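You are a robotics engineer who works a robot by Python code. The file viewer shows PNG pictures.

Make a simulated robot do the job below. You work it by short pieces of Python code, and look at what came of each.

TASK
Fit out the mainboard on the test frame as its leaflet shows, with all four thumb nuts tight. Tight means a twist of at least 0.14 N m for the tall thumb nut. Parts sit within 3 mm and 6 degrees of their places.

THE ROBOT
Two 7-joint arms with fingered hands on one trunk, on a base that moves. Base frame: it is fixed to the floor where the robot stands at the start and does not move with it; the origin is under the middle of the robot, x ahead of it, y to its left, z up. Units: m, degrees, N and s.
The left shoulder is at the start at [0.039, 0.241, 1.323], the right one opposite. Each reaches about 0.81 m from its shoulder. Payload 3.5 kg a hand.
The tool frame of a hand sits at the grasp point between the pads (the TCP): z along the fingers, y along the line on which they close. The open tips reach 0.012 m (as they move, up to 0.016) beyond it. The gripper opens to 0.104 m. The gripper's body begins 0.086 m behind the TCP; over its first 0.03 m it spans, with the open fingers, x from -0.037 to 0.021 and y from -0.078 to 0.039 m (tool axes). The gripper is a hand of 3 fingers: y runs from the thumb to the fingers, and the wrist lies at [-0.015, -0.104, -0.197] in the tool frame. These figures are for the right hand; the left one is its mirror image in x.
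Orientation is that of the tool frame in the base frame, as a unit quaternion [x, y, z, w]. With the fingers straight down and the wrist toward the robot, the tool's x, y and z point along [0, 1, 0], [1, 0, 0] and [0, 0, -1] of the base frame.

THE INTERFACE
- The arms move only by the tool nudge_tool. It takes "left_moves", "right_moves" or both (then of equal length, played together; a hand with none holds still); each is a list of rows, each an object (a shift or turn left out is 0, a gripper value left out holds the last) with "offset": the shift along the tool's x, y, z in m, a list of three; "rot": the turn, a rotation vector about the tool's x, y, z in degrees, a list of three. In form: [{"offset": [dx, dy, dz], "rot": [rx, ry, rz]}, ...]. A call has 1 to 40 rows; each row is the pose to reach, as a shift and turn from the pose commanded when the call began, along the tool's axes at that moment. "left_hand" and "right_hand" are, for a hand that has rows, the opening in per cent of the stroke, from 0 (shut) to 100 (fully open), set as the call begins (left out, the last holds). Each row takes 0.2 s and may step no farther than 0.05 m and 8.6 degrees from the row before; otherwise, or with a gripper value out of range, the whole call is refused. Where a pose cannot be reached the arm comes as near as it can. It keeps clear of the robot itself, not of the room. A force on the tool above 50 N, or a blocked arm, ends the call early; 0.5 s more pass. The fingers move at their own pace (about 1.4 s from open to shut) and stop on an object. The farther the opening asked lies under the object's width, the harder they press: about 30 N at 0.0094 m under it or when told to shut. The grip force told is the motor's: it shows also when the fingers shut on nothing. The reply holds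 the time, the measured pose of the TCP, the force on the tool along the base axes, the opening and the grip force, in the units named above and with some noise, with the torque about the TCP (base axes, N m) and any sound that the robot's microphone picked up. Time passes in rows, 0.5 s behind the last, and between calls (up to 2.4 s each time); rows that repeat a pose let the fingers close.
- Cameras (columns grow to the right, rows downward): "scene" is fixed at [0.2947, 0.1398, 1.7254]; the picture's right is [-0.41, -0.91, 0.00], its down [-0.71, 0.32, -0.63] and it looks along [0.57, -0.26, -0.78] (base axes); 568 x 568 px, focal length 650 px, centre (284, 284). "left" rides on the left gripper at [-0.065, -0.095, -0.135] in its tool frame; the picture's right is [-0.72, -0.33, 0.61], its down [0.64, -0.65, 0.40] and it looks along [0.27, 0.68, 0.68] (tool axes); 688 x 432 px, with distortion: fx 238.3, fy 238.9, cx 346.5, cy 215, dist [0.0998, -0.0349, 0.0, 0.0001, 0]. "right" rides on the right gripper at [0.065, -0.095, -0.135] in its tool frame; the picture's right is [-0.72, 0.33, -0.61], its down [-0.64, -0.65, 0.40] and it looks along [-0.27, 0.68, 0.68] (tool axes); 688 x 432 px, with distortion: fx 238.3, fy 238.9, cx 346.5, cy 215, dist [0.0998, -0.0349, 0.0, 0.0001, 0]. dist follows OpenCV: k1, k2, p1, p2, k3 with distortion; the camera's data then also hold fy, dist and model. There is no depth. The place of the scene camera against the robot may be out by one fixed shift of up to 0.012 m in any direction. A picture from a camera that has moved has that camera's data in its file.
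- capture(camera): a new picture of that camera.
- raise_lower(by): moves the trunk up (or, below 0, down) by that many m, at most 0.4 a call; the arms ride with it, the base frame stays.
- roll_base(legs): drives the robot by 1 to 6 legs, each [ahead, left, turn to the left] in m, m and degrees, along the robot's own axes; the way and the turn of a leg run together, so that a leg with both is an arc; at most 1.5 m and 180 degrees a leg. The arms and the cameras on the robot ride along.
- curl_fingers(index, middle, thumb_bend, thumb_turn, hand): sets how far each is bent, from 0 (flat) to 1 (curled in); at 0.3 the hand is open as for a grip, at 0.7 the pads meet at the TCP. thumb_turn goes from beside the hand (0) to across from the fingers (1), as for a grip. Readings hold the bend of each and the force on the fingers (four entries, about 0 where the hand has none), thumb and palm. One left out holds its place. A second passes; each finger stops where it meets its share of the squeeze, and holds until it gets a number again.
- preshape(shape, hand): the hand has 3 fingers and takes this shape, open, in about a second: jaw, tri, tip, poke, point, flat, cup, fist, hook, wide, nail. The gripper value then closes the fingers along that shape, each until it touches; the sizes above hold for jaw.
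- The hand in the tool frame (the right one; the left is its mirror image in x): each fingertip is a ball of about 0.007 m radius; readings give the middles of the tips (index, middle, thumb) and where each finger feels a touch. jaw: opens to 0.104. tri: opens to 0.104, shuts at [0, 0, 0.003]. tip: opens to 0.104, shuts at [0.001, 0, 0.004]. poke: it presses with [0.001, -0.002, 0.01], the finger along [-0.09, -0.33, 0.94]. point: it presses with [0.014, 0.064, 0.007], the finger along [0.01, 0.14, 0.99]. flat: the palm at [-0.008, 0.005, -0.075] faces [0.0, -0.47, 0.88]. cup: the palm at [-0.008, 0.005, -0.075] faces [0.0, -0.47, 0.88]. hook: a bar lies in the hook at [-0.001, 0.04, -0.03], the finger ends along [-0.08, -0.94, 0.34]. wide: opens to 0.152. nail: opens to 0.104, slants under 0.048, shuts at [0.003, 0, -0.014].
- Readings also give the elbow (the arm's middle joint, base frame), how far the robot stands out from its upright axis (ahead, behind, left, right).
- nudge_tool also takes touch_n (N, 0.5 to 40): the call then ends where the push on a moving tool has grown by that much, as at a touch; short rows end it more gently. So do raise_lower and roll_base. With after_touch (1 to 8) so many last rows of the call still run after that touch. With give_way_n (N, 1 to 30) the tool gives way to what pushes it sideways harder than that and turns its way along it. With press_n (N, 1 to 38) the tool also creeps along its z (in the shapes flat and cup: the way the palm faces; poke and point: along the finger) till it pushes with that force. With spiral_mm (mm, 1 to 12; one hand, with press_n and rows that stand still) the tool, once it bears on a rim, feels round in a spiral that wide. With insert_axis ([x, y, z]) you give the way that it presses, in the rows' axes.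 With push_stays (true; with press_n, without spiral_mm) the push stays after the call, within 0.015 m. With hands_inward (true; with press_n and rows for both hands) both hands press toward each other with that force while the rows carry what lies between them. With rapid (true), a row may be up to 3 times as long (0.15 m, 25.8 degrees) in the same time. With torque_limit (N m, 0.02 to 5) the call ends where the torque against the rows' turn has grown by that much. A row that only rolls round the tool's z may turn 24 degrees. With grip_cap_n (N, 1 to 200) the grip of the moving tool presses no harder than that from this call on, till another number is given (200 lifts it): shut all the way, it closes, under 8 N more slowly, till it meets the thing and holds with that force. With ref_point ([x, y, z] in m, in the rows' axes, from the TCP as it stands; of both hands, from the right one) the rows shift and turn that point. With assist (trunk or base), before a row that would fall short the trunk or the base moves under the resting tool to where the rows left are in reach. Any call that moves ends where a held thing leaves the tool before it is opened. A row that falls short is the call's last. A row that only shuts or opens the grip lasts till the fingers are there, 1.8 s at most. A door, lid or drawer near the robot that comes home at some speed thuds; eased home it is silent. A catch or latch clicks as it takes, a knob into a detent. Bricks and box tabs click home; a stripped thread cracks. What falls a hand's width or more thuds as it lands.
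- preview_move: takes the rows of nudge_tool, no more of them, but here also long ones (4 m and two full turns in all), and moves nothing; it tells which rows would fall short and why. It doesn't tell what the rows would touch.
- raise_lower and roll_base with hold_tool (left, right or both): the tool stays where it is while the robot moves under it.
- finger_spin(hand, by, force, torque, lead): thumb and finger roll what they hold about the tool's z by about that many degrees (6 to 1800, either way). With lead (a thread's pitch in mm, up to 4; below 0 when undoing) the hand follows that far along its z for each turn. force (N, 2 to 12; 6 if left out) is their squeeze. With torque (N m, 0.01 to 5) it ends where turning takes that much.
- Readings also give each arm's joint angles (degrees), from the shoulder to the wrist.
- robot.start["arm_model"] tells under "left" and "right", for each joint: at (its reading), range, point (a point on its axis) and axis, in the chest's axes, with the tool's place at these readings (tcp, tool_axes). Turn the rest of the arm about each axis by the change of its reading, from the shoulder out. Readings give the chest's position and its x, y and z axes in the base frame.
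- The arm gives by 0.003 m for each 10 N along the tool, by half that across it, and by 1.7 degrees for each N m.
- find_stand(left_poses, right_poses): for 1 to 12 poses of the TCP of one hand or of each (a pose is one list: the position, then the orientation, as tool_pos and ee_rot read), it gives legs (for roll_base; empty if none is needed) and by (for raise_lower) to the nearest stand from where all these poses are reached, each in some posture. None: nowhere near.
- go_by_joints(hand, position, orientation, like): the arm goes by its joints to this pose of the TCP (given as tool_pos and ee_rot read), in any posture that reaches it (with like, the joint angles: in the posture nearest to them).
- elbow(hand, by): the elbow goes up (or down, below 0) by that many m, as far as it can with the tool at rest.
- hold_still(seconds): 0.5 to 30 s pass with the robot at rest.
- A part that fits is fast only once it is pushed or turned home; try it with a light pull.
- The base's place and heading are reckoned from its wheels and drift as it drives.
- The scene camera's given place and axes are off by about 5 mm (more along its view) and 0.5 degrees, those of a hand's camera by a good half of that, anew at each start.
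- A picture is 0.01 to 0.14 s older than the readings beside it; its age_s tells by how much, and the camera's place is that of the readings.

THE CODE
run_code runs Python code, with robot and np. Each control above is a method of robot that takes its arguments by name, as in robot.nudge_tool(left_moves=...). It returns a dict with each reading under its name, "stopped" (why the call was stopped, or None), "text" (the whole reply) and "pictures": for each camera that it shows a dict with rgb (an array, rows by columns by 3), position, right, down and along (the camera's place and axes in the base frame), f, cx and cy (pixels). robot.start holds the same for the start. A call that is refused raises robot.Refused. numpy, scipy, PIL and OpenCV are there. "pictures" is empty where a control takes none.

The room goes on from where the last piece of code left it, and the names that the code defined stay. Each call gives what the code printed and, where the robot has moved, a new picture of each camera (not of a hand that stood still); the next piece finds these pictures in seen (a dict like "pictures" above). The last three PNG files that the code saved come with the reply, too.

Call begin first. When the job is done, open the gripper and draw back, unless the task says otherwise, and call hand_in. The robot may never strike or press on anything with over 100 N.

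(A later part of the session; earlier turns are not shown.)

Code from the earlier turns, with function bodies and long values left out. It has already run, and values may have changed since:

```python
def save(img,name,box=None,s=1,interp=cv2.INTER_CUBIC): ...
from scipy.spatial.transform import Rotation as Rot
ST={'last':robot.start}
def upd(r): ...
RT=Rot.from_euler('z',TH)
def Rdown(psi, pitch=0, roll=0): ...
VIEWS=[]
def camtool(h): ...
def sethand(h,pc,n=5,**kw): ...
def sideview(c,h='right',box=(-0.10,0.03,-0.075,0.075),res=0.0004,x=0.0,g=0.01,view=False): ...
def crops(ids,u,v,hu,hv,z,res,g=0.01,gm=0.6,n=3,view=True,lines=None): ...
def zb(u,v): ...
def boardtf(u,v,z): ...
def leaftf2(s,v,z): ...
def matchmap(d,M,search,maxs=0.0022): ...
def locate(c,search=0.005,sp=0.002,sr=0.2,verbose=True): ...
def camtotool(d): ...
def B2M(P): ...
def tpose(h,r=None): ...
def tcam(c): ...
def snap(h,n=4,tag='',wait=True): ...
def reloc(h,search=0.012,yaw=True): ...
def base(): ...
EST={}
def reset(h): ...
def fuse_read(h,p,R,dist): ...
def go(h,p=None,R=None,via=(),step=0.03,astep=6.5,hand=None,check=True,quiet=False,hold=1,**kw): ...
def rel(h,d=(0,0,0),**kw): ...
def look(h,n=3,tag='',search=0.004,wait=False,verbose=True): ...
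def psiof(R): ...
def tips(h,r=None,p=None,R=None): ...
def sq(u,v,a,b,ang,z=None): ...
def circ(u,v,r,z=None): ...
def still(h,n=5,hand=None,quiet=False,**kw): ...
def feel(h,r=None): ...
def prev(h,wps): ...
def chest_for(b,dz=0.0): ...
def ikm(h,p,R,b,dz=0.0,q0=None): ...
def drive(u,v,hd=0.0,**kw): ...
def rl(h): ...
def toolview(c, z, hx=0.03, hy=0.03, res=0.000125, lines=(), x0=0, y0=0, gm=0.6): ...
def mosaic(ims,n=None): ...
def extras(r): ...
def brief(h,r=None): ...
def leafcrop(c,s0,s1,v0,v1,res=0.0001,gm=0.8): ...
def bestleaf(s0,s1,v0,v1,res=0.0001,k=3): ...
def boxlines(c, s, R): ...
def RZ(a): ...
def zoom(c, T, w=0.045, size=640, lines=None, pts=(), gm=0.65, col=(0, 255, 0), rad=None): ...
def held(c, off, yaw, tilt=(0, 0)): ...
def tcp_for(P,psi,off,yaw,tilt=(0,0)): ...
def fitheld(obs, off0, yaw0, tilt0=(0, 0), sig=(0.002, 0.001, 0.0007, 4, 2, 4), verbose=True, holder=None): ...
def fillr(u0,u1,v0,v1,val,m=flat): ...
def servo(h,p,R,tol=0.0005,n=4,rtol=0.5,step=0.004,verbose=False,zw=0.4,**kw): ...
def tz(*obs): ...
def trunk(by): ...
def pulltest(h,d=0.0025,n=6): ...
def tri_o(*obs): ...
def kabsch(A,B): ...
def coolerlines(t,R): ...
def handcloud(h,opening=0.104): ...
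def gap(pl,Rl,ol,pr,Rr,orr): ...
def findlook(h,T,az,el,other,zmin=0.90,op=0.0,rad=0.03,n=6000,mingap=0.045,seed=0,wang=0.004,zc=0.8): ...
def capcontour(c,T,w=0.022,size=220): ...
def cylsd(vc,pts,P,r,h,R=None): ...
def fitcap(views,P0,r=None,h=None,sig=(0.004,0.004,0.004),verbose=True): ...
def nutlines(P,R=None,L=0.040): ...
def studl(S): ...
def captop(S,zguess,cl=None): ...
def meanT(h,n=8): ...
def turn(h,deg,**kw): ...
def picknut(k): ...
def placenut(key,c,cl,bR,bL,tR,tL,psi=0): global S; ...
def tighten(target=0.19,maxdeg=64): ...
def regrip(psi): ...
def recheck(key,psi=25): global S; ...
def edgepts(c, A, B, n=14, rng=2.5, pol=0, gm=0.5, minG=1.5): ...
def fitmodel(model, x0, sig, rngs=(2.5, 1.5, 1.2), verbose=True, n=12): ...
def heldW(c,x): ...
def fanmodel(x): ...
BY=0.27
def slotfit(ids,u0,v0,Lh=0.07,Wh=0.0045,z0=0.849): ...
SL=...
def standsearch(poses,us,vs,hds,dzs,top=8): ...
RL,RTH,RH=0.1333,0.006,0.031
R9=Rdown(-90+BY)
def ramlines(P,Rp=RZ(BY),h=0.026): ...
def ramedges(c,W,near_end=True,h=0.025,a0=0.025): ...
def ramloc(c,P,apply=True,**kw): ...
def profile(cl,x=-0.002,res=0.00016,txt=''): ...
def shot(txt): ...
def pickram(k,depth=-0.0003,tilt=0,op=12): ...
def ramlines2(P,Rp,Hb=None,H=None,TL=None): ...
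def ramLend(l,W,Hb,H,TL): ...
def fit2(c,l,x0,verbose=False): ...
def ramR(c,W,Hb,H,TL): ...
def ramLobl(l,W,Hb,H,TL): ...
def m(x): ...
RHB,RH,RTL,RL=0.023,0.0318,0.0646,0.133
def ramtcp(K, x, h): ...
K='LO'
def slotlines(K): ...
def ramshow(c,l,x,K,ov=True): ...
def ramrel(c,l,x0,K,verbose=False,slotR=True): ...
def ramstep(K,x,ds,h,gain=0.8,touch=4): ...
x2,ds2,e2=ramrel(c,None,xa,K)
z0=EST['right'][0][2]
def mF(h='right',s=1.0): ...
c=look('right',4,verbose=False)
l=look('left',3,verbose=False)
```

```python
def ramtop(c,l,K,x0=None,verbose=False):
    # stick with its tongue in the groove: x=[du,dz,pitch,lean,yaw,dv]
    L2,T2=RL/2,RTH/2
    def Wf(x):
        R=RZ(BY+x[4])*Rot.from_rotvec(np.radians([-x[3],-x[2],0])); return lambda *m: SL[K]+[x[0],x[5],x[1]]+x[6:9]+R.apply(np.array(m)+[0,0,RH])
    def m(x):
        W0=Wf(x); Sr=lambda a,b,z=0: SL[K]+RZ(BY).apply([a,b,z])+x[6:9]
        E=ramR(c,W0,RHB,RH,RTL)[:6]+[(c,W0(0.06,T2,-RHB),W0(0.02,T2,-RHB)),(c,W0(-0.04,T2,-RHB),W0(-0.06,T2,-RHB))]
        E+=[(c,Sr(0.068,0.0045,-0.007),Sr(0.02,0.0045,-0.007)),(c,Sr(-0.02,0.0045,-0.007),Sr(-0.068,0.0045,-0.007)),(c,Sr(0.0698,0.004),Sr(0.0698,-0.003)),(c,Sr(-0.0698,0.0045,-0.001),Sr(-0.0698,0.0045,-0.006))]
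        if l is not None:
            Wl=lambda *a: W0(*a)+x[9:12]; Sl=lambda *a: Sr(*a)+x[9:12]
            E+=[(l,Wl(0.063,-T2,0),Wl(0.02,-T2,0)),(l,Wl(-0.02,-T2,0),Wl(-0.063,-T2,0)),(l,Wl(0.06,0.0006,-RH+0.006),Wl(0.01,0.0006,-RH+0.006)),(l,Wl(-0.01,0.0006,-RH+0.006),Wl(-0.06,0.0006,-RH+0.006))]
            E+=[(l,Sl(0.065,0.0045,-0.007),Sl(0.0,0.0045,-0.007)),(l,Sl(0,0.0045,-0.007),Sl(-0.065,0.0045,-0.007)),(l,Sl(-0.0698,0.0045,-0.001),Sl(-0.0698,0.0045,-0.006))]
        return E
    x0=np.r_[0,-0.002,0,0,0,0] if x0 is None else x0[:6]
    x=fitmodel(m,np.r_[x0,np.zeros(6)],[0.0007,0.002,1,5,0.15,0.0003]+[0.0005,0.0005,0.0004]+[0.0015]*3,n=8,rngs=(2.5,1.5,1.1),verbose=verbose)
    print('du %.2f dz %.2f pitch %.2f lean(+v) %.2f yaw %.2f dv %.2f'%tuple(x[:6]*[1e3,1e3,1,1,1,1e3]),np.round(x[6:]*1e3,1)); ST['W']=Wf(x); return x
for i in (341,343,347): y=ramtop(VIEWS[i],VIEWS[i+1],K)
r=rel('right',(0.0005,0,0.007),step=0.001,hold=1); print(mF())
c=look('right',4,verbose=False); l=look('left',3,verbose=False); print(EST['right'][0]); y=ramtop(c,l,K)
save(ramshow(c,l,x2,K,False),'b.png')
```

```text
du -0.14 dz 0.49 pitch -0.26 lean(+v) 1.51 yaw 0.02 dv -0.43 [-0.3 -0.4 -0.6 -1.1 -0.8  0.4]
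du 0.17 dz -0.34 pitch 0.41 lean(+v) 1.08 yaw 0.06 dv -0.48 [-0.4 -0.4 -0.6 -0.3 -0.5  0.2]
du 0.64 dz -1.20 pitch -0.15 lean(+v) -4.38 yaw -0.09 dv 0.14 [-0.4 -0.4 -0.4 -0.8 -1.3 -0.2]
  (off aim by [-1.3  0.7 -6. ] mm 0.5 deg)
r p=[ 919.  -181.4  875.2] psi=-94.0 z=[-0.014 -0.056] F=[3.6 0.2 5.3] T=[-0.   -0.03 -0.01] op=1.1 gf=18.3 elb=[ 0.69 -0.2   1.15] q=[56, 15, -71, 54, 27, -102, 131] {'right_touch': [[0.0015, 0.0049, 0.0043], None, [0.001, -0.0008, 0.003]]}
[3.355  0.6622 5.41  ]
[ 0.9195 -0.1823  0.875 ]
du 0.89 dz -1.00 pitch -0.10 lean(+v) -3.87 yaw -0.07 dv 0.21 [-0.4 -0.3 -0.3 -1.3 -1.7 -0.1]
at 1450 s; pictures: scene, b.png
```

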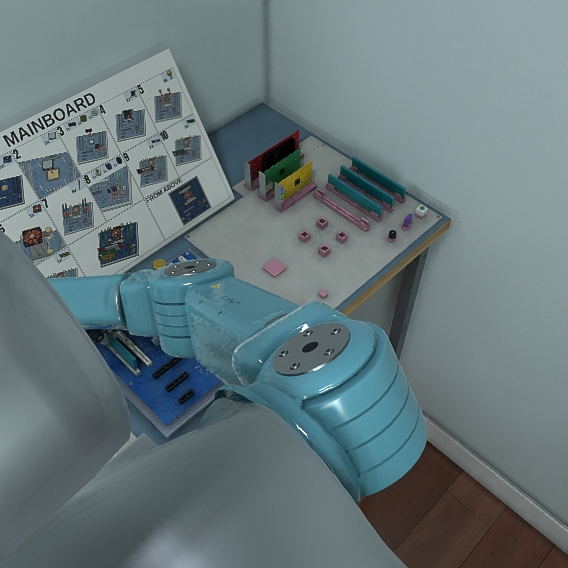

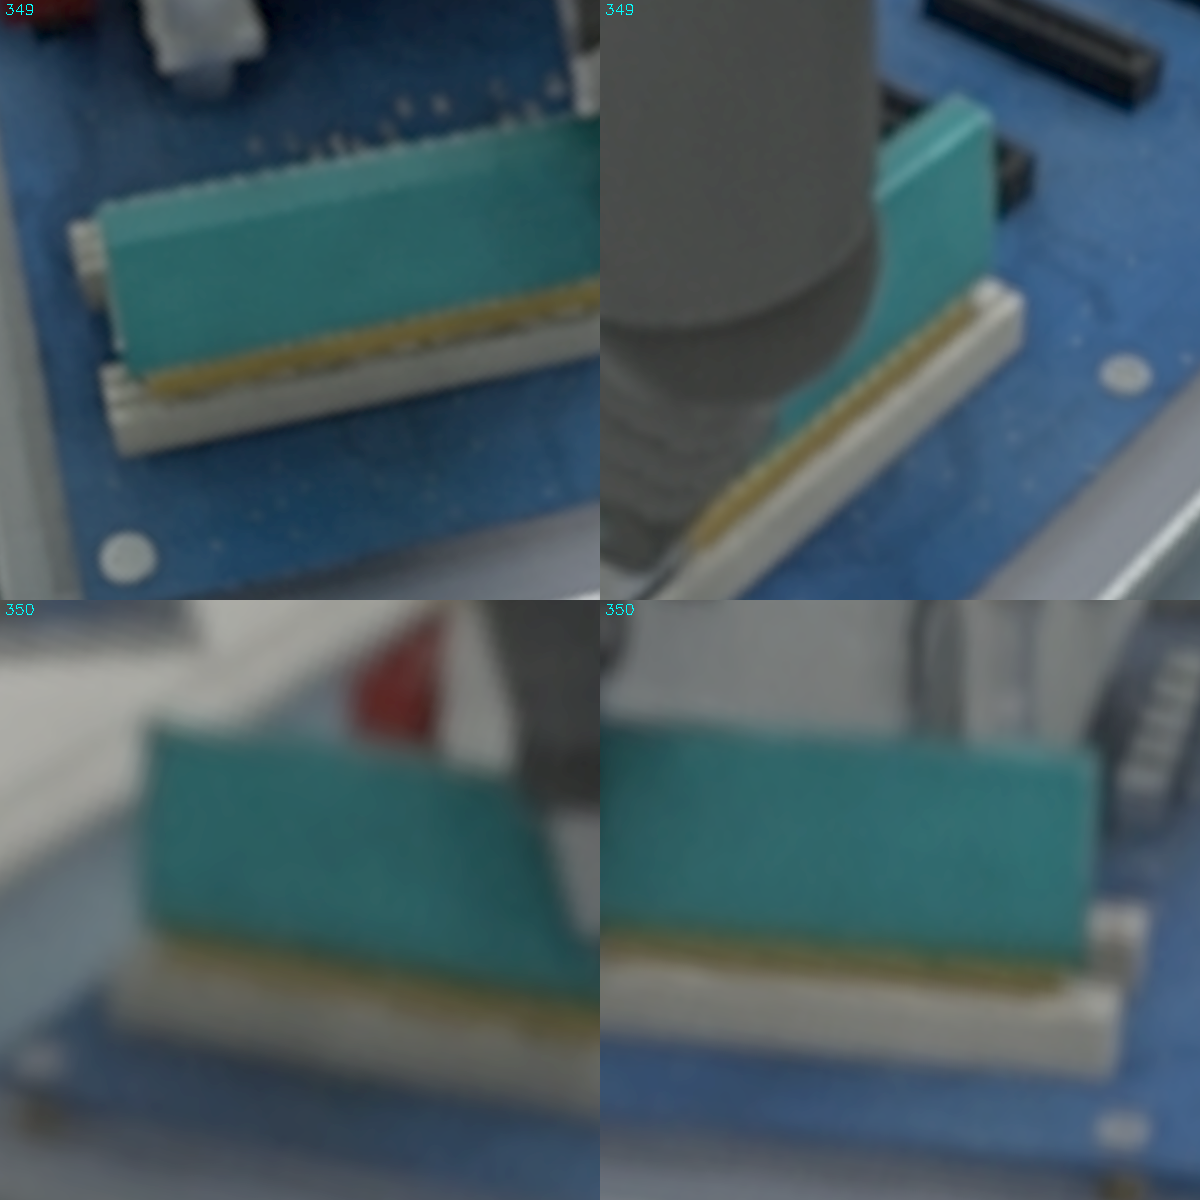

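```python
r=rel('right',(0.0015,0.0018,0.001),step=0.0006,hold=1); print(mF())
c=look('right',4,verbose=False); l=look('left',3,verbose=False); y=ramtop(c,l,K,y)
r=still('right',5,hand=11); print(mF())
c=look('right',4,verbose=False); l=look('left',3,verbose=False); print(EST['right'][0]); y=ramtop(c,l,K,y)
save(ramshow(c,l,x2,K,False),'b.png')
```

```text
r p=[ 919.8 -179.7  875.9] psi=-94.0 z=[-0.015 -0.06 ] F=[ 1.4 -0.9  5. ] T=[-0.03  0.    0.  ] op=1.1 gf=17.6 elb=[ 0.69 -0.2   1.15] q=[56, 15, -71, 53, 27, -102, 131] {'right_touch': [[0.0012, 0.005, 0.004], None, [0.0, -0.0011, 0.003]]}
[ 1.7239 -0.7302  5.54  ]
du 0.96 dz -0.81 pitch -0.17 lean(+v) -1.96 yaw -0.12 dv 0.23 [-0.4 -0.3 -0.3 -1.4 -1.2  0.1]
r p=[ 919.8 -179.9  876. ] psi=-94.0 z=[-0.015 -0.06 ] F=[-0.4  0.8 -0.5] T=[ 0.01 -0.   -0.02] op=9.8 gf=0.1 elb=[ 0.69 -0.2   1.16] q=[56, 15, -71, 53, 27, -102, 131] meanF=[ 0.2 -0.2  0.4]
  tips [[0.3, 13.1, 2.9], [-9.2, -2.9, -48.1], [0.0, -13.5, 2.5]] ff [0.0, 0.0, 0.0, 0.1, 0.0, 0.1]
[-0.1195  0.0227 -0.04  ]
[ 0.9196 -0.1813  0.8751]
du 1.06 dz -0.71 pitch 0.01 lean(+v) -1.36 yaw -0.15 dv 0.33 [-0.4 -0.3 -0.4 -1.3 -1.3  0.3]
at 1456 s; pictures: scene, right, b.png
```

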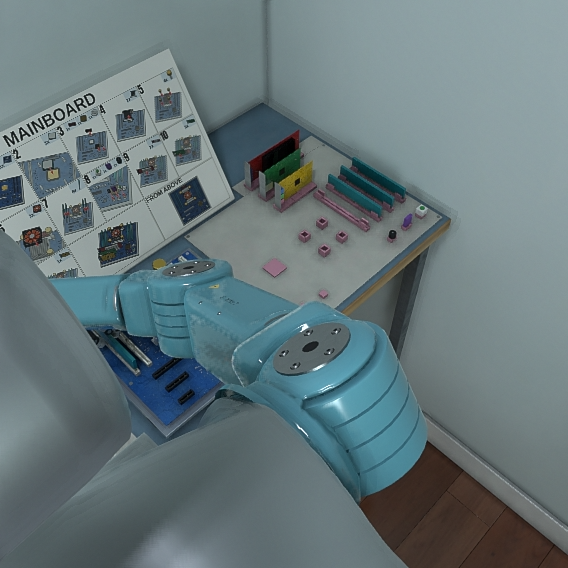

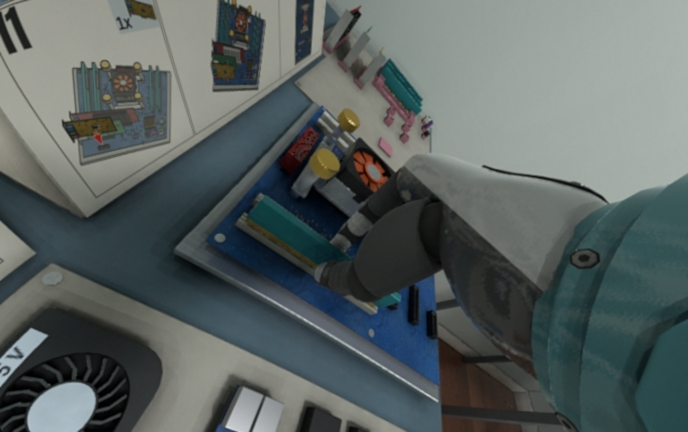

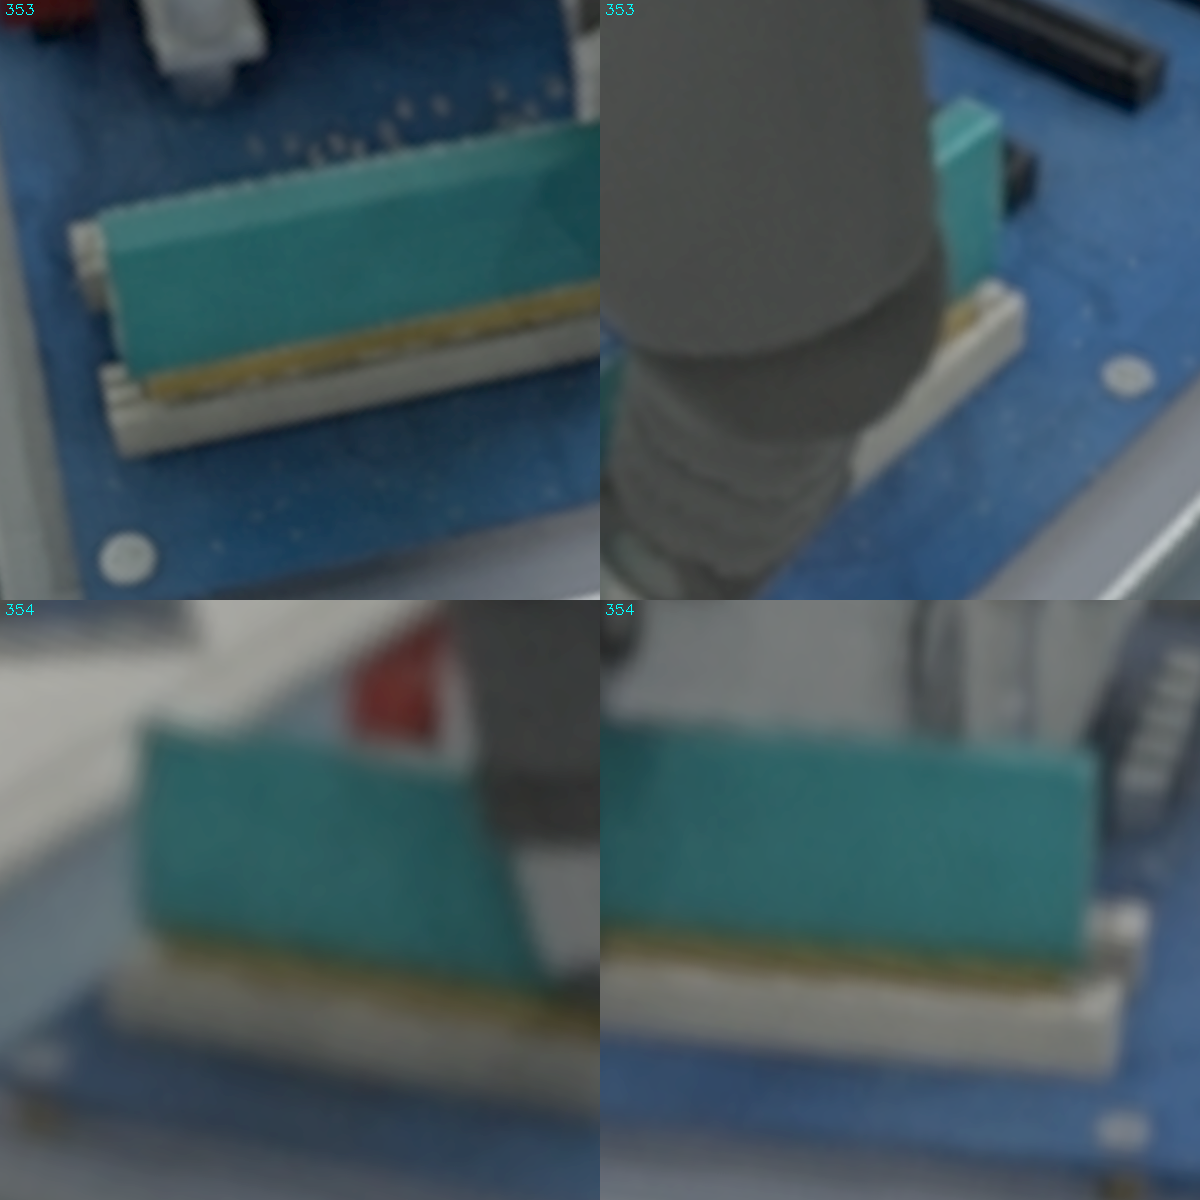

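```python
r=rel('right',(0,-0.0006,0.022),step=0.003,touch_n=4,hold=0); assert not r['stopped']
r=still('right',6,hand=0,grip_cap_n=30)
top=SL[K]+[0,0,0.030]
c=look('right',4,verbose=False); l=look('left',3,verbose=False); y=ramtop(c,l,K,y); T=ST['W'](0,0,0); print(T)
c=servo('right',[T[0]-0.0005,T[1]-0.0005,T[2]+0.014],R9,tol=0.0005,n=3)
r=rel('right',(0,0,-0.010),step=0.0007,touch_n=4,hold=0); c=look('right',4,verbose=False); l=look('left',3,verbose=False); y=ramtop(c,l,K,y); print(EST['right'][0])
save(mosaic([zoom(k,top,0.04,600) for k in (c,l)]),'b.png')
```

```text
r p=[ 920.1 -179.5  894.8] psi=-94.0 z=[-0.015 -0.06 ] F=[0.3 0.2 0.7] T=[-0.02  0.01 -0.02] op=9.8 gf=0.1 elb=[ 0.69 -0.22  1.16] q=[56, 17, -70, 58, 27, -106, 131]
r p=[ 920.2 -179.5  894.7] psi=-94.0 z=[-0.015 -0.06 ] F=[0.1 0.1 0.6] T=[ 0.01 -0.01 -0.01] op=0.0 gf=29.6 elb=[ 0.69 -0.22  1.16] q=[56, 17, -70, 58, 27, -106, 131] meanF=[ 0.  -0.1  0. ]
  tips [[2.4, 0.0, 2.6], [-9.3, -3.1, -56.4], [-5.4, -2.4, 1.0]] ff [0.0, 0.0, 0.0, 0.0, 0.0, 0.0]
du 1.02 dz -0.66 pitch 0.53 lean(+v) -3.53 yaw -0.25 dv 0.63 [-0.4 -0.2 -0.2 -1.5 -0.7  0.5]
[ 0.9198 -0.1832  0.8809]
servo 1 p [ 919.57 -183.74  895.3 ] err [ 0.23 -0.07  0.45] rot [-0.01  0.09 -0.  ] F [ 0.4 -0.1 -0.6]
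r p=[ 919.2 -182.6  888.8] psi=-89.8 z=[-0.004  0.001] F=[ 0.1  0.3 -0.2] T=[0.01 0.02 0.03] op=0.0 gf=30.0 elb=[ 0.68 -0.23  1.16] q=[55, 21, -69, 63, 28, -103, 128] STOP stopped in row 14 (right hand): touch
du 0.99 dz -1.15 pitch 0.01 lean(+v) -7.87 yaw -0.18 dv 0.55 [-0.4 -0.4 -0.6 -1.4 -1.   0.5]
[ 0.9191 -0.1838  0.888 ]
at 1464 s; pictures: scene, right, b.png
```

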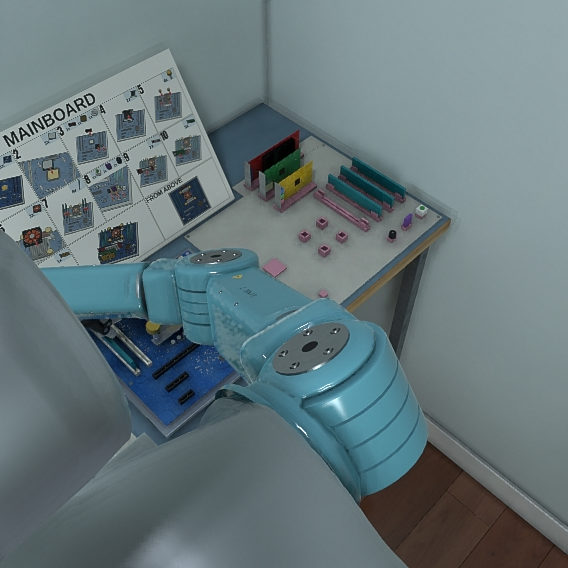

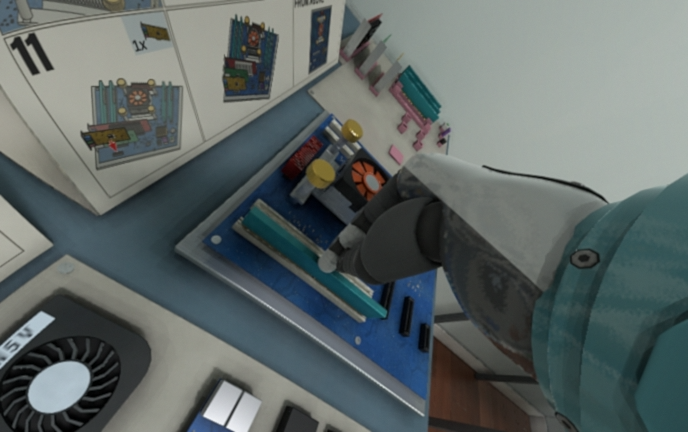

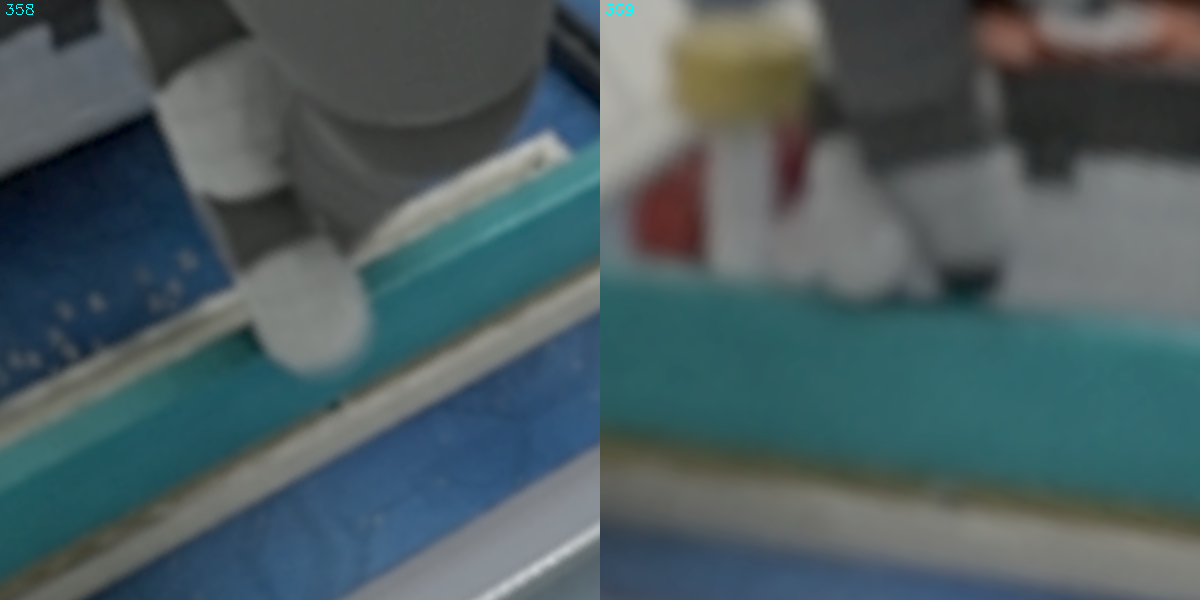

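```python
r=rel('right',(0,0,0.012),step=0.002,hold=0)
r=still('right',6,hand=14,grip_cap_n=18)
c=look('right',4,verbose=False); l=look('left',3,verbose=False); y=ramtop(c,l,K,y); T=ST['W'](0,0,0); print(T)
W=ST['W']; P=W(0,0,0); Rp=Rot.from_matrix(np.c_[W(1,0,0)-P,W(0,1,0)-P,W(0,0,1)-P]); LL=ramlines2(P,Rp)
save(mosaic([zoom(c,SL[K]+[0.045,0,0.012],0.035,600),zoom(c,SL[K]+[-0.05,0,0.012],0.035,600),zoom(c,SL[K]+[0.045,0,0.012],0.035,600,LL),zoom(c,SL[K]+[-0.05,0,0.012],0.035,600,LL)],2),'b.png')
```

```text
r p=[ 919.2 -182.5  900.8] psi=-89.8 z=[-0.002  0.002] F=[0.6 0.5 0.1] T=[ 0.   -0.02  0.02] op=0.0 gf=30.4 elb=[ 0.68 -0.24  1.16] q=[55, 22, -68, 66, 28, -104, 128]
r p=[ 919.9 -183.1  900.4] psi=-89.8 z=[-0.004  0.001] F=[-0.3  0.3  0.1] T=[-0.02  0.04 -0.02] op=11.6 gf=0.0 elb=[ 0.68 -0.24  1.16] q=[55, 22, -68, 66, 28, -105, 128] meanF=[ 0.2  0.1 -0.1]
  tips [[0.6, 14.5, 4.1], [-9.2, -3.3, -47.3], [-0.3, -15.1, 3.3]] ff [0.1, 0.0, 0.0, 0.0, 0.0, 0.0]
du 0.91 dz -3.42 pitch -0.76 lean(+v) -15.37 yaw -0.20 dv 0.49 [-0.4 -0.5 -0.5 -1.5 -0.6  0.7]
[ 0.9205 -0.19    0.8767]
at 1468 s; pictures: scene, right, b.png
```

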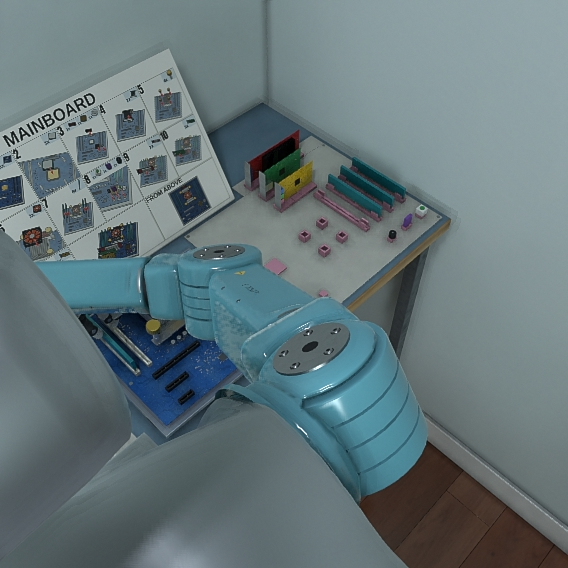

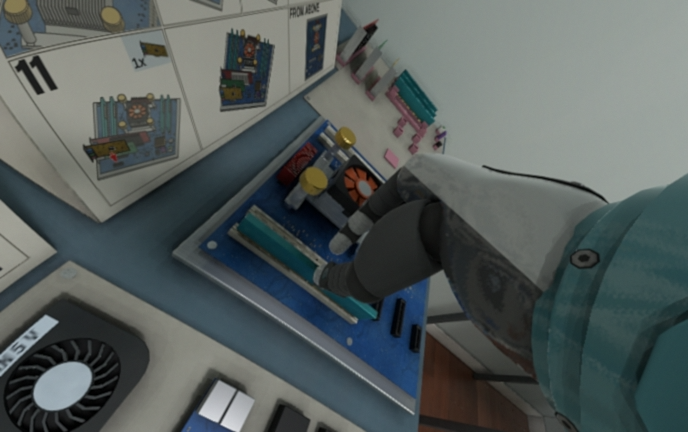

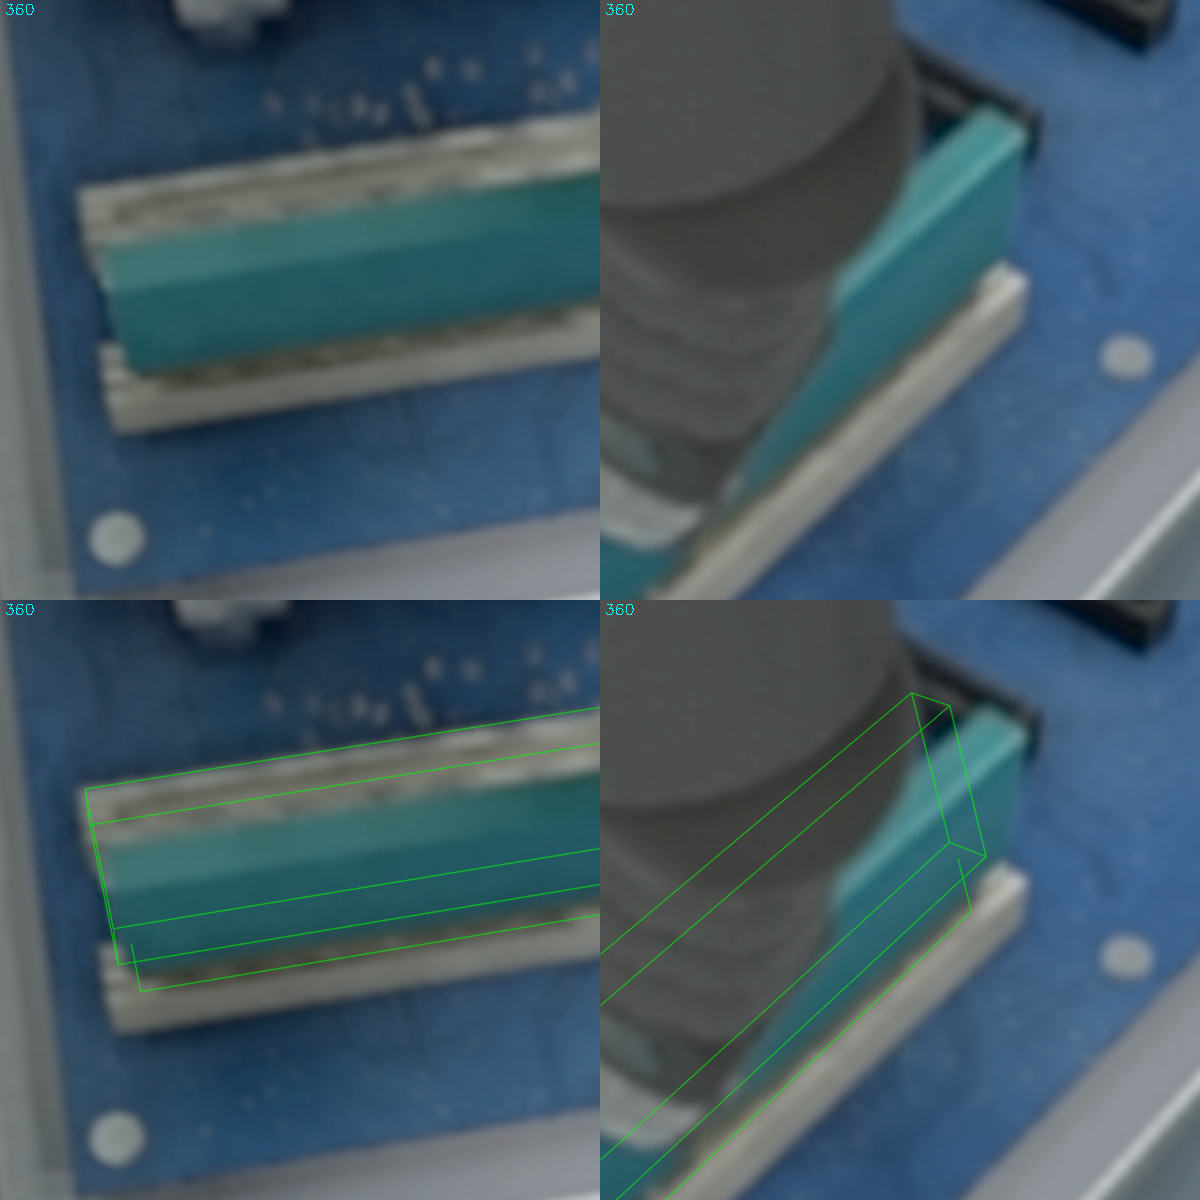

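```python
def showtop(c,l,K,ov=True):
    W=ST['W']; P=W(0,0,0); Rp=Rot.from_matrix(np.c_[W(1,0,0)-P,W(0,1,0)-P,W(0,0,1)-P]); LL=ramlines2(P,Rp) if ov else None
    ims=[zoom(c,SL[K]+[0.045,0,0.012],0.035,600,LL),zoom(c,SL[K]+[-0.05,0,0.012],0.035,600,LL)]
    if l is not None: ims+=[zoom(l,SL[K]+[0.045,0,0.012],0.035,600),zoom(l,SL[K]+[-0.045,0,0.012],0.035,600)]
    return mosaic(ims,2)
for i in (355,358): y=ramtop(VIEWS[i],VIEWS[i+1],K,np.r_[0.0005,-0.002,0,2,0,0])
y=ramtop(c,l,K,np.r_[0.0005,-0.002,0,2,0,0],True)
save(showtop(c,l,K),'b.png')
```

```text
du 0.91 dz -1.30 pitch -0.39 lean(+v) 1.38 yaw 0.10 dv -0.63 [-0.4 -0.4 -0.4 -1.3 -1.2  0.3]
du 0.51 dz -1.35 pitch -0.62 lean(+v) 5.59 yaw 0.03 dv -0.48 [-0.4 -0.4 -0.5 -1.3 -1.2  0.3]
edges (n,med,mad): [(8, 0.19, 0.13), (8, -0.05, 0.13), (8, -0.25, 0.12), (6, -0.02, 0.12), (5, -0.13, 0.11), 0, (1, 0.8, 0.0), (8, 0.16, 0.12), (8, -0.05, 0.06), (8, 0.14, 0.0), (8, 0.04, 0.0), (8, 0.21, 0.06), (5, -0.49, 0.0), (8, -0.03, 0.07), (8, 0.1, 0.25), (8, 0.06, 0.13), (8, -0.22, 0.06), (8, 0.16, 0.06), (8, -0.04, 0.06)]
du -0.05 dz -5.11 pitch -0.29 lean(+v) -0.08 yaw 0.12 dv 0.45 [-0.4 -0.4 -0.4 -1.5  0.1  1. ]
at 1468 s; pictures: b.png
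```

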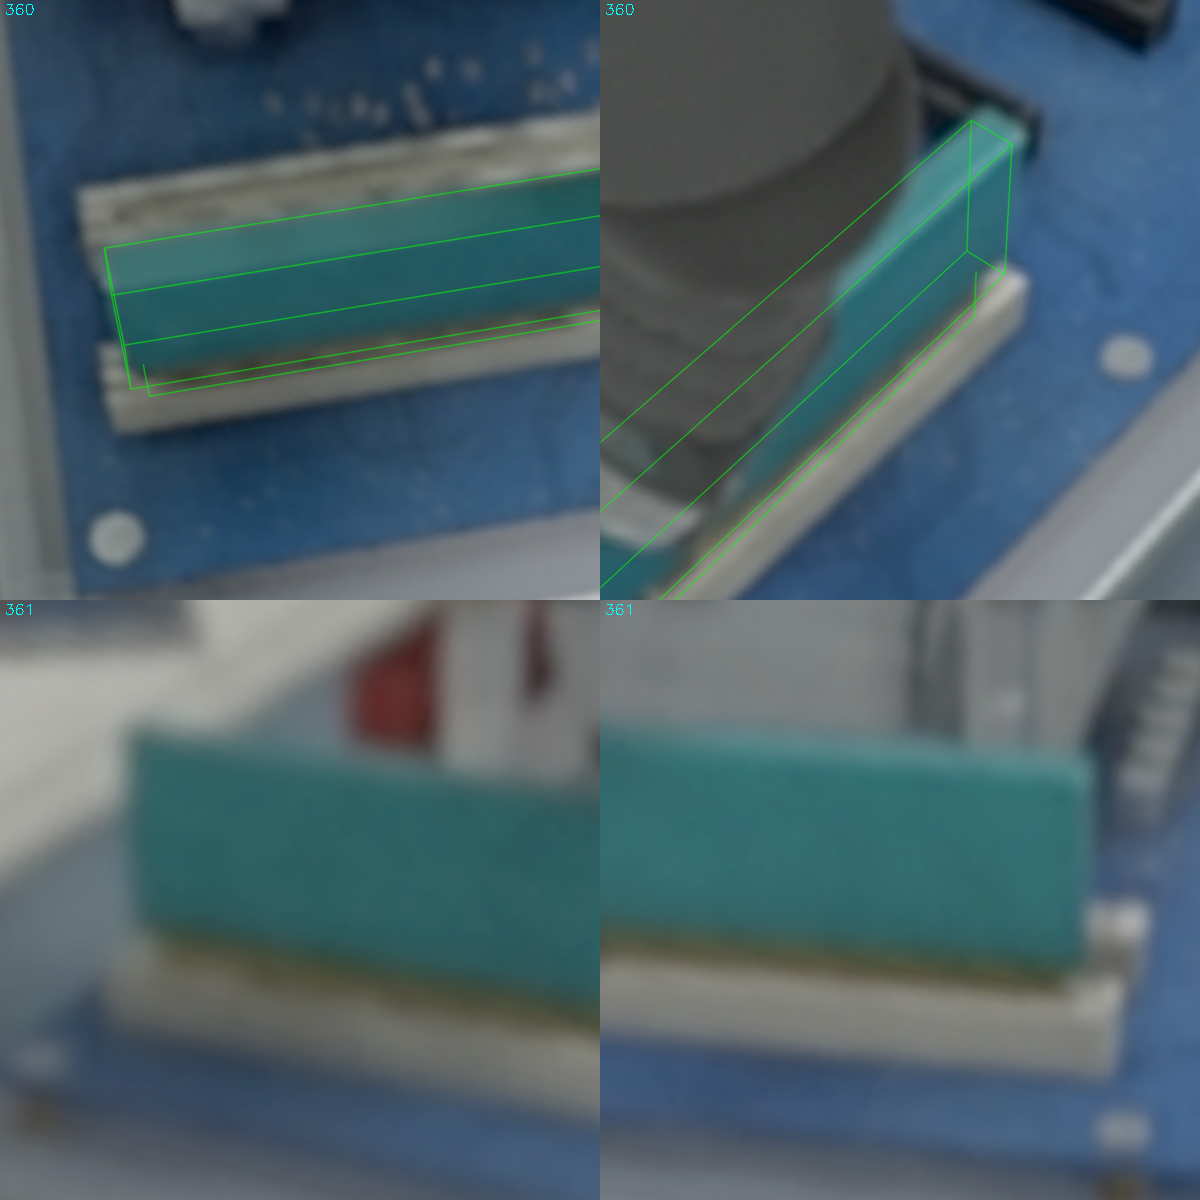

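```python
r=rel('right',(0,0,0.045),step=0.008,quiet=True)
r=go('right',[0.92,-0.25,0.95],Rdown(0),quiet=True)
r=upd(robot.preshape(shape='poke',hand='right')); reset('right'); c=look('right')
r=go('right',[0.945,-0.2466,0.935],Rdown(0),quiet=True); c=look('right',4); print(np.round(np.array(r['right_fingertips'])*1e3,1))
save(crops([c['id']],0.92,-0.185,0.08,0.02,0.8785,0.00014,g=0.01,lines=[[SL[K]+RZ(BY).apply([a,b,0.0285]) for a,b in ((0.0665,0.003),(0.0665,-0.003),(-0.0665,-0.003),(-0.0665,0.003),(0.0665,0.003))]]),'a.png')
```

```text
locate 362 r [25, 40] inl 64 med 0.11 dTCP mm [1.38 0.73 0.01] drot [ 0.01 -0.13  0.04]
  vis p [ 921.93 -250.25  950.79] est err [-2.41  0.29  0.49] psi -0.49 [ 0.006  -0.0013]
locate 363 r [24, 36] inl 59 med 0.10 dTCP mm [ 0.77 -0.24 -1.4 ] drot [-0.07  0.01  0.12]
  vis p [ 944.52 -246.76  934.95] est err [0.31 0.12 0.12] psi 0.04 [-0.0006  0.0055]
[[  2.5   1.4   2.4]
 [ -8.9  -4.8 -47.1]
 [  5.6  -2.5 -40.9]]
at 1476 s; pictures: scene, right, a.png
```

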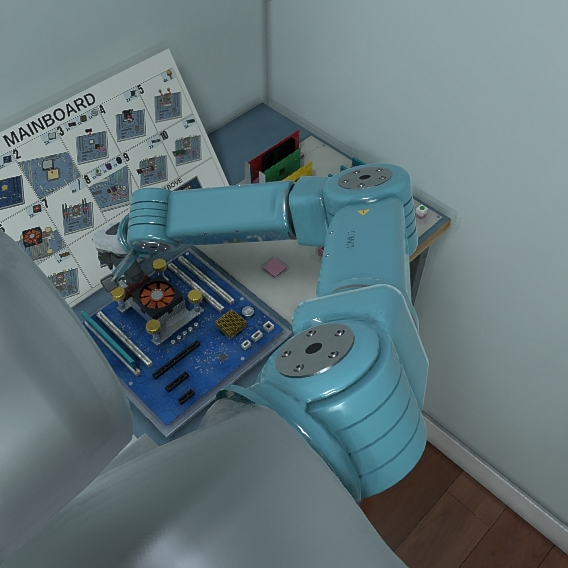

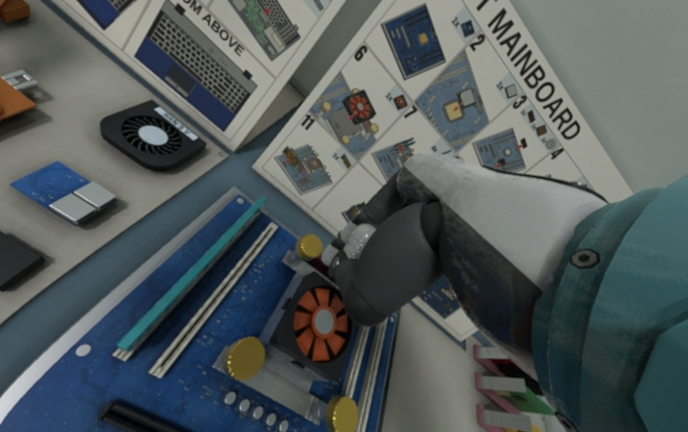

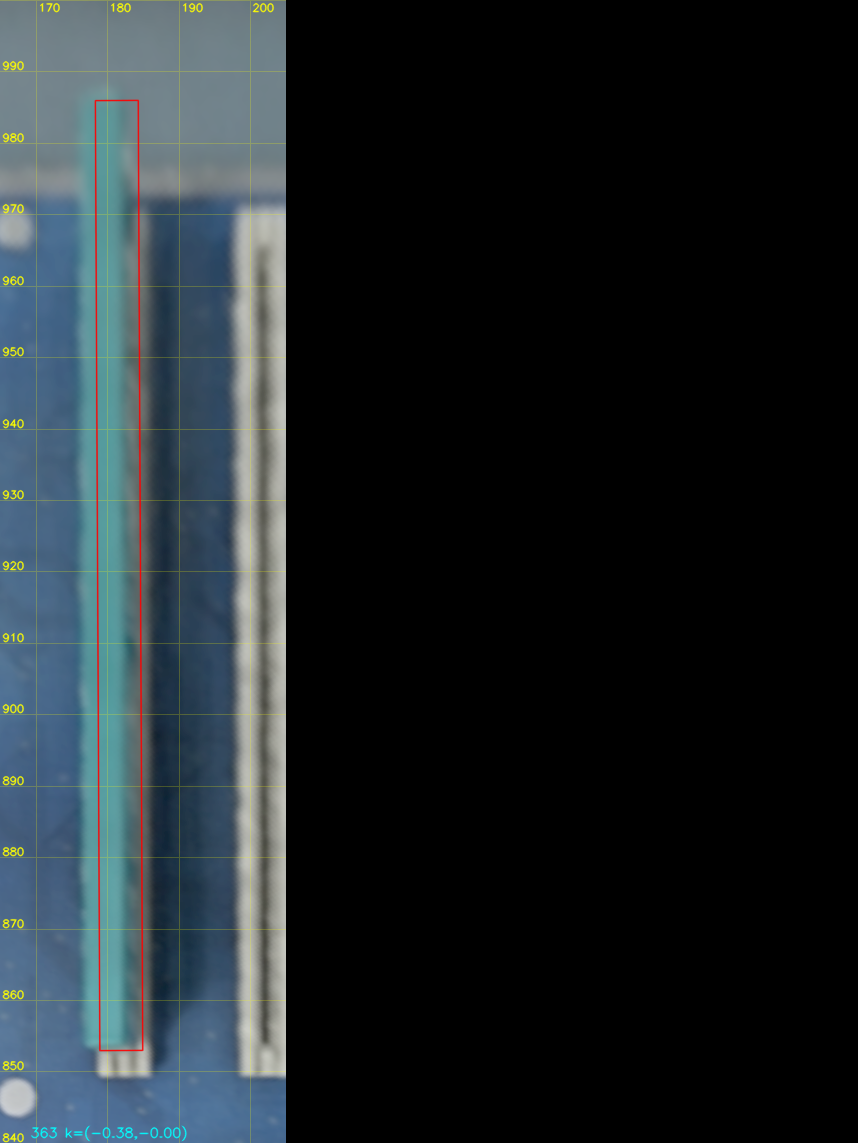

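```python
RP=Rdown(0.27,15); BALL=np.array([0.002,0.0012,0.0026])
def pokeat(T,h=0.0): return np.array(T)+[0,0,0.007+h]-RP.apply(BALL)
T=np.array([0.9197,-0.1795,0.880])
r=go('right',pokeat(T,0.012),RP,via=[(pokeat(T,0.04),RP)],step=0.012); c=look('right')
c=servo('right',pokeat(T,0.004),RP,tol=0.0005,n=3); print(tips('right')[0])
r=rel('right',(0,0,-0.008),step=0.0006,touch_n=4,hold=0); c=look('right',4,verbose=False); l=look('left',3,verbose=False); print(EST['right'][0],tips('right')[0])
def topl(K,z=0.030): return [[SL[K]+RZ(BY).apply([a,b,z]) for a,b in ((0.0665,0.003),(0.0665,-0.003),(-0.0665,-0.003),(-0.0665,0.003),(0.0665,0.003))]]
save(mosaic([zoom(c,T,0.03,600,topl(K),pts=tips('right')[:1],rad=0.007),zoom(c,SL[K]+[-0.06,0,0.015],0.03,600,topl(K)),zoom(l,T-[0,0,0.005],0.04,600)]),'b.png')
```

```text
r p=[ 915.6 -180.9  900.1] psi=0.3 z=[ 0.251 -0.   ] F=[ 0.7  0.7 -0.1] T=[ 0.02 -0.02 -0.03] op=0.0 gf=0.1 elb=[ 0.58 -0.37  1.17] q=[42, 53, -74, 100, 1, -46, 79]
locate 364 r [8, 22] inl 30 med 0.11 dTCP mm [ 1.13 -0.86 -1.4 ] drot [-0.11 -0.    0.04]
  vis p [ 917.55 -181.05  899.59] est err [-0.2  -0.32  1.35] psi 0.33 [0.254  0.0008]
servo 1 p [ 918.   -181.41  893.52] err [0.13 0.1  0.31] rot [-0.11  0.31  0.03] F [ 0.2 -0.5 -0.2]
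[ 0.92   -0.1789  0.8915]
r p=[ 916.5 -179.3  889.9] psi=0.3 z=[ 0.254 -0.002] F=[ 0.5 -0.1  1.3] T=[-0.    0.02 -0.02] op=0.0 gf=0.0 elb=[ 0.58 -0.37  1.17] q=[42, 52, -75, 98, -1, -44, 81] STOP stopped in row 13 (right hand): touch {'right_touch': [[0.0034, 0.0025, 0.0104], None, None]}
[ 0.9182 -0.1806  0.8896] [ 0.9188 -0.1794  0.8869]
at 1482 s; pictures: scene, right, b.png
```

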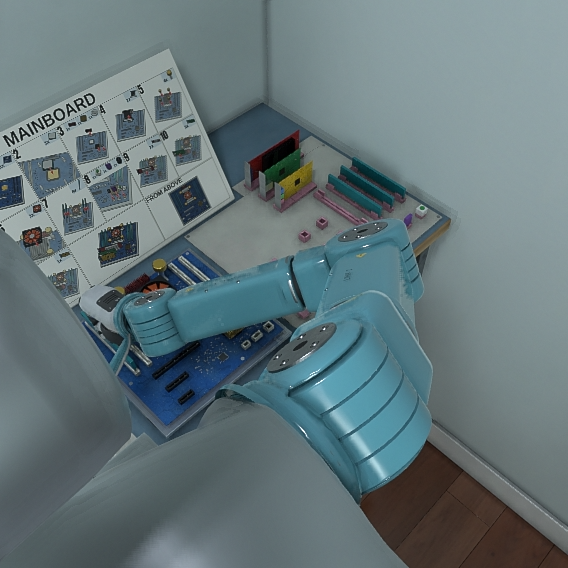

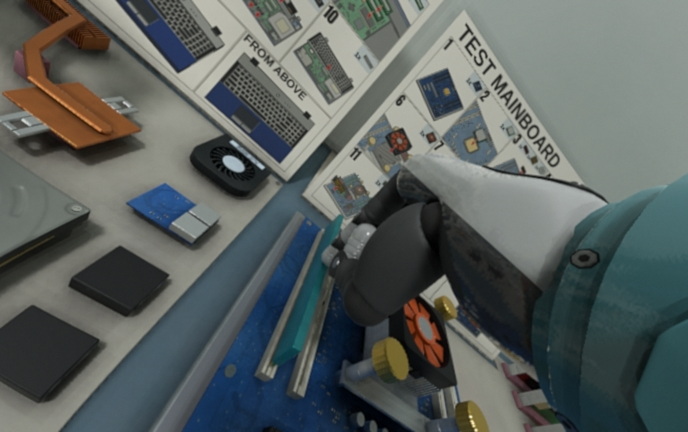

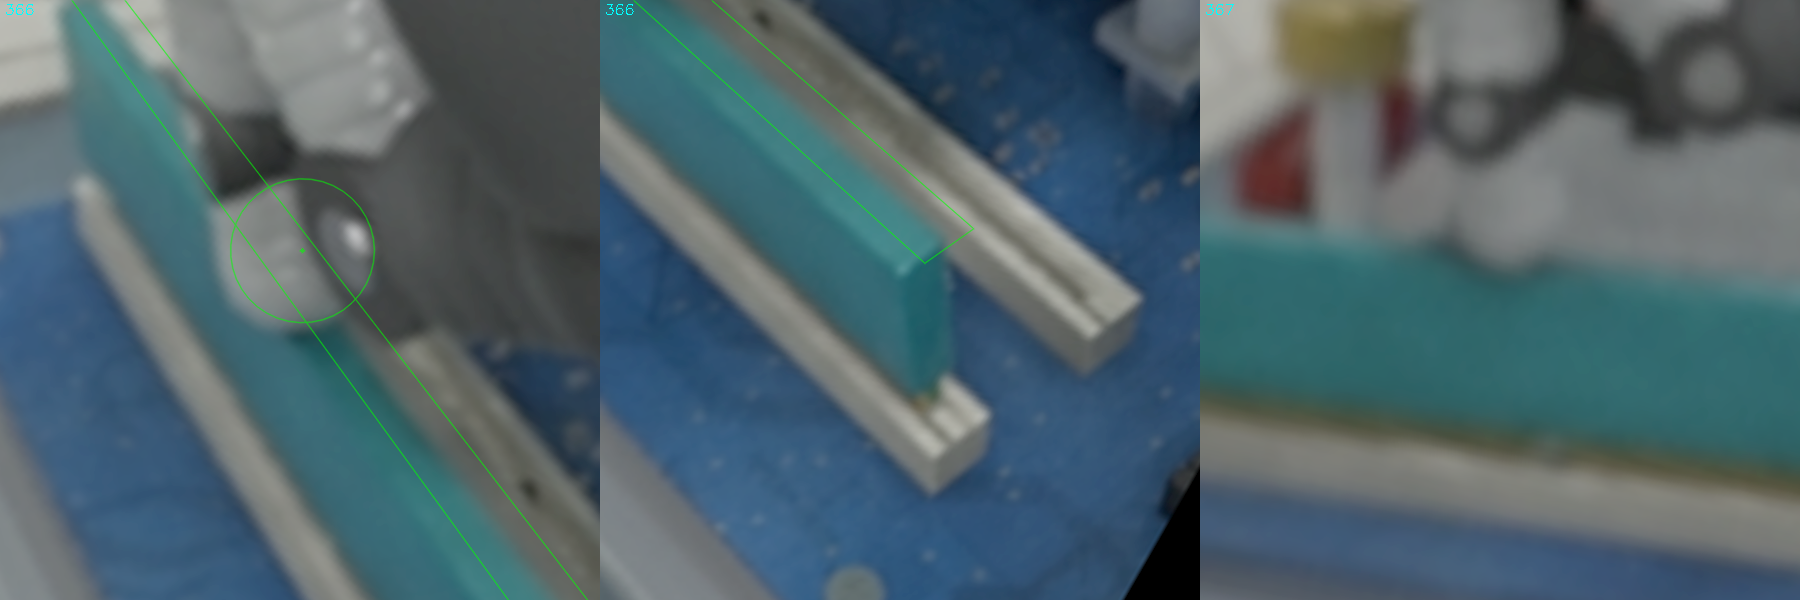

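```python
def pshow(c,l,K,z=0.030): return mosaic([zoom(c,SL[K]+[0,0,0.03],0.03,560,topl(K,z),pts=tips('right')[:1],rad=0.007),zoom(c,SL[K]+[-0.06,0,0.015],0.03,560,topl(K,z)),zoom(l,SL[K]+[0,0,0.018],0.075,560)])
r=rel('right',(0,0,-0.0012),step=0.0006,hold=1)
r=rel('right',(0,-0.0028,0),step=0.0006,hold=1); c=look('right',4,verbose=False); l=look('left',3,verbose=False); print(EST['right'][0],mF())
save(pshow(c,l,K),'b.png')
```

```text
r p=[ 916.  -180.4  890.3] psi=0.3 z=[ 0.256 -0.001] F=[-0.1 -0.2  2. ] T=[ 0.04 -0.01  0.02] op=0.0 gf=0.1 elb=[ 0.58 -0.37  1.17] q=[41, 52, -75, 98, -1, -44, 81] {'right_touch': [[0.0036, 0.0036, 0.0103], None, None]}
r p=[ 915.7 -183.5  889.6] psi=0.3 z=[0.258 0.003] F=[-0.8  0.3  4.9] T=[ 0.08 -0.03  0.  ] op=0.0 gf=0.1 elb=[ 0.58 -0.37  1.17] q=[41, 53, -74, 98, -1, -44, 81] {'right_touch': [[0.0043, 0.0041, 0.011], None, None]}
[ 0.9176 -0.1844  0.8897] [-0.8984  0.1068  4.41  ]
at 1485 s; pictures: scene, right, b.png
```

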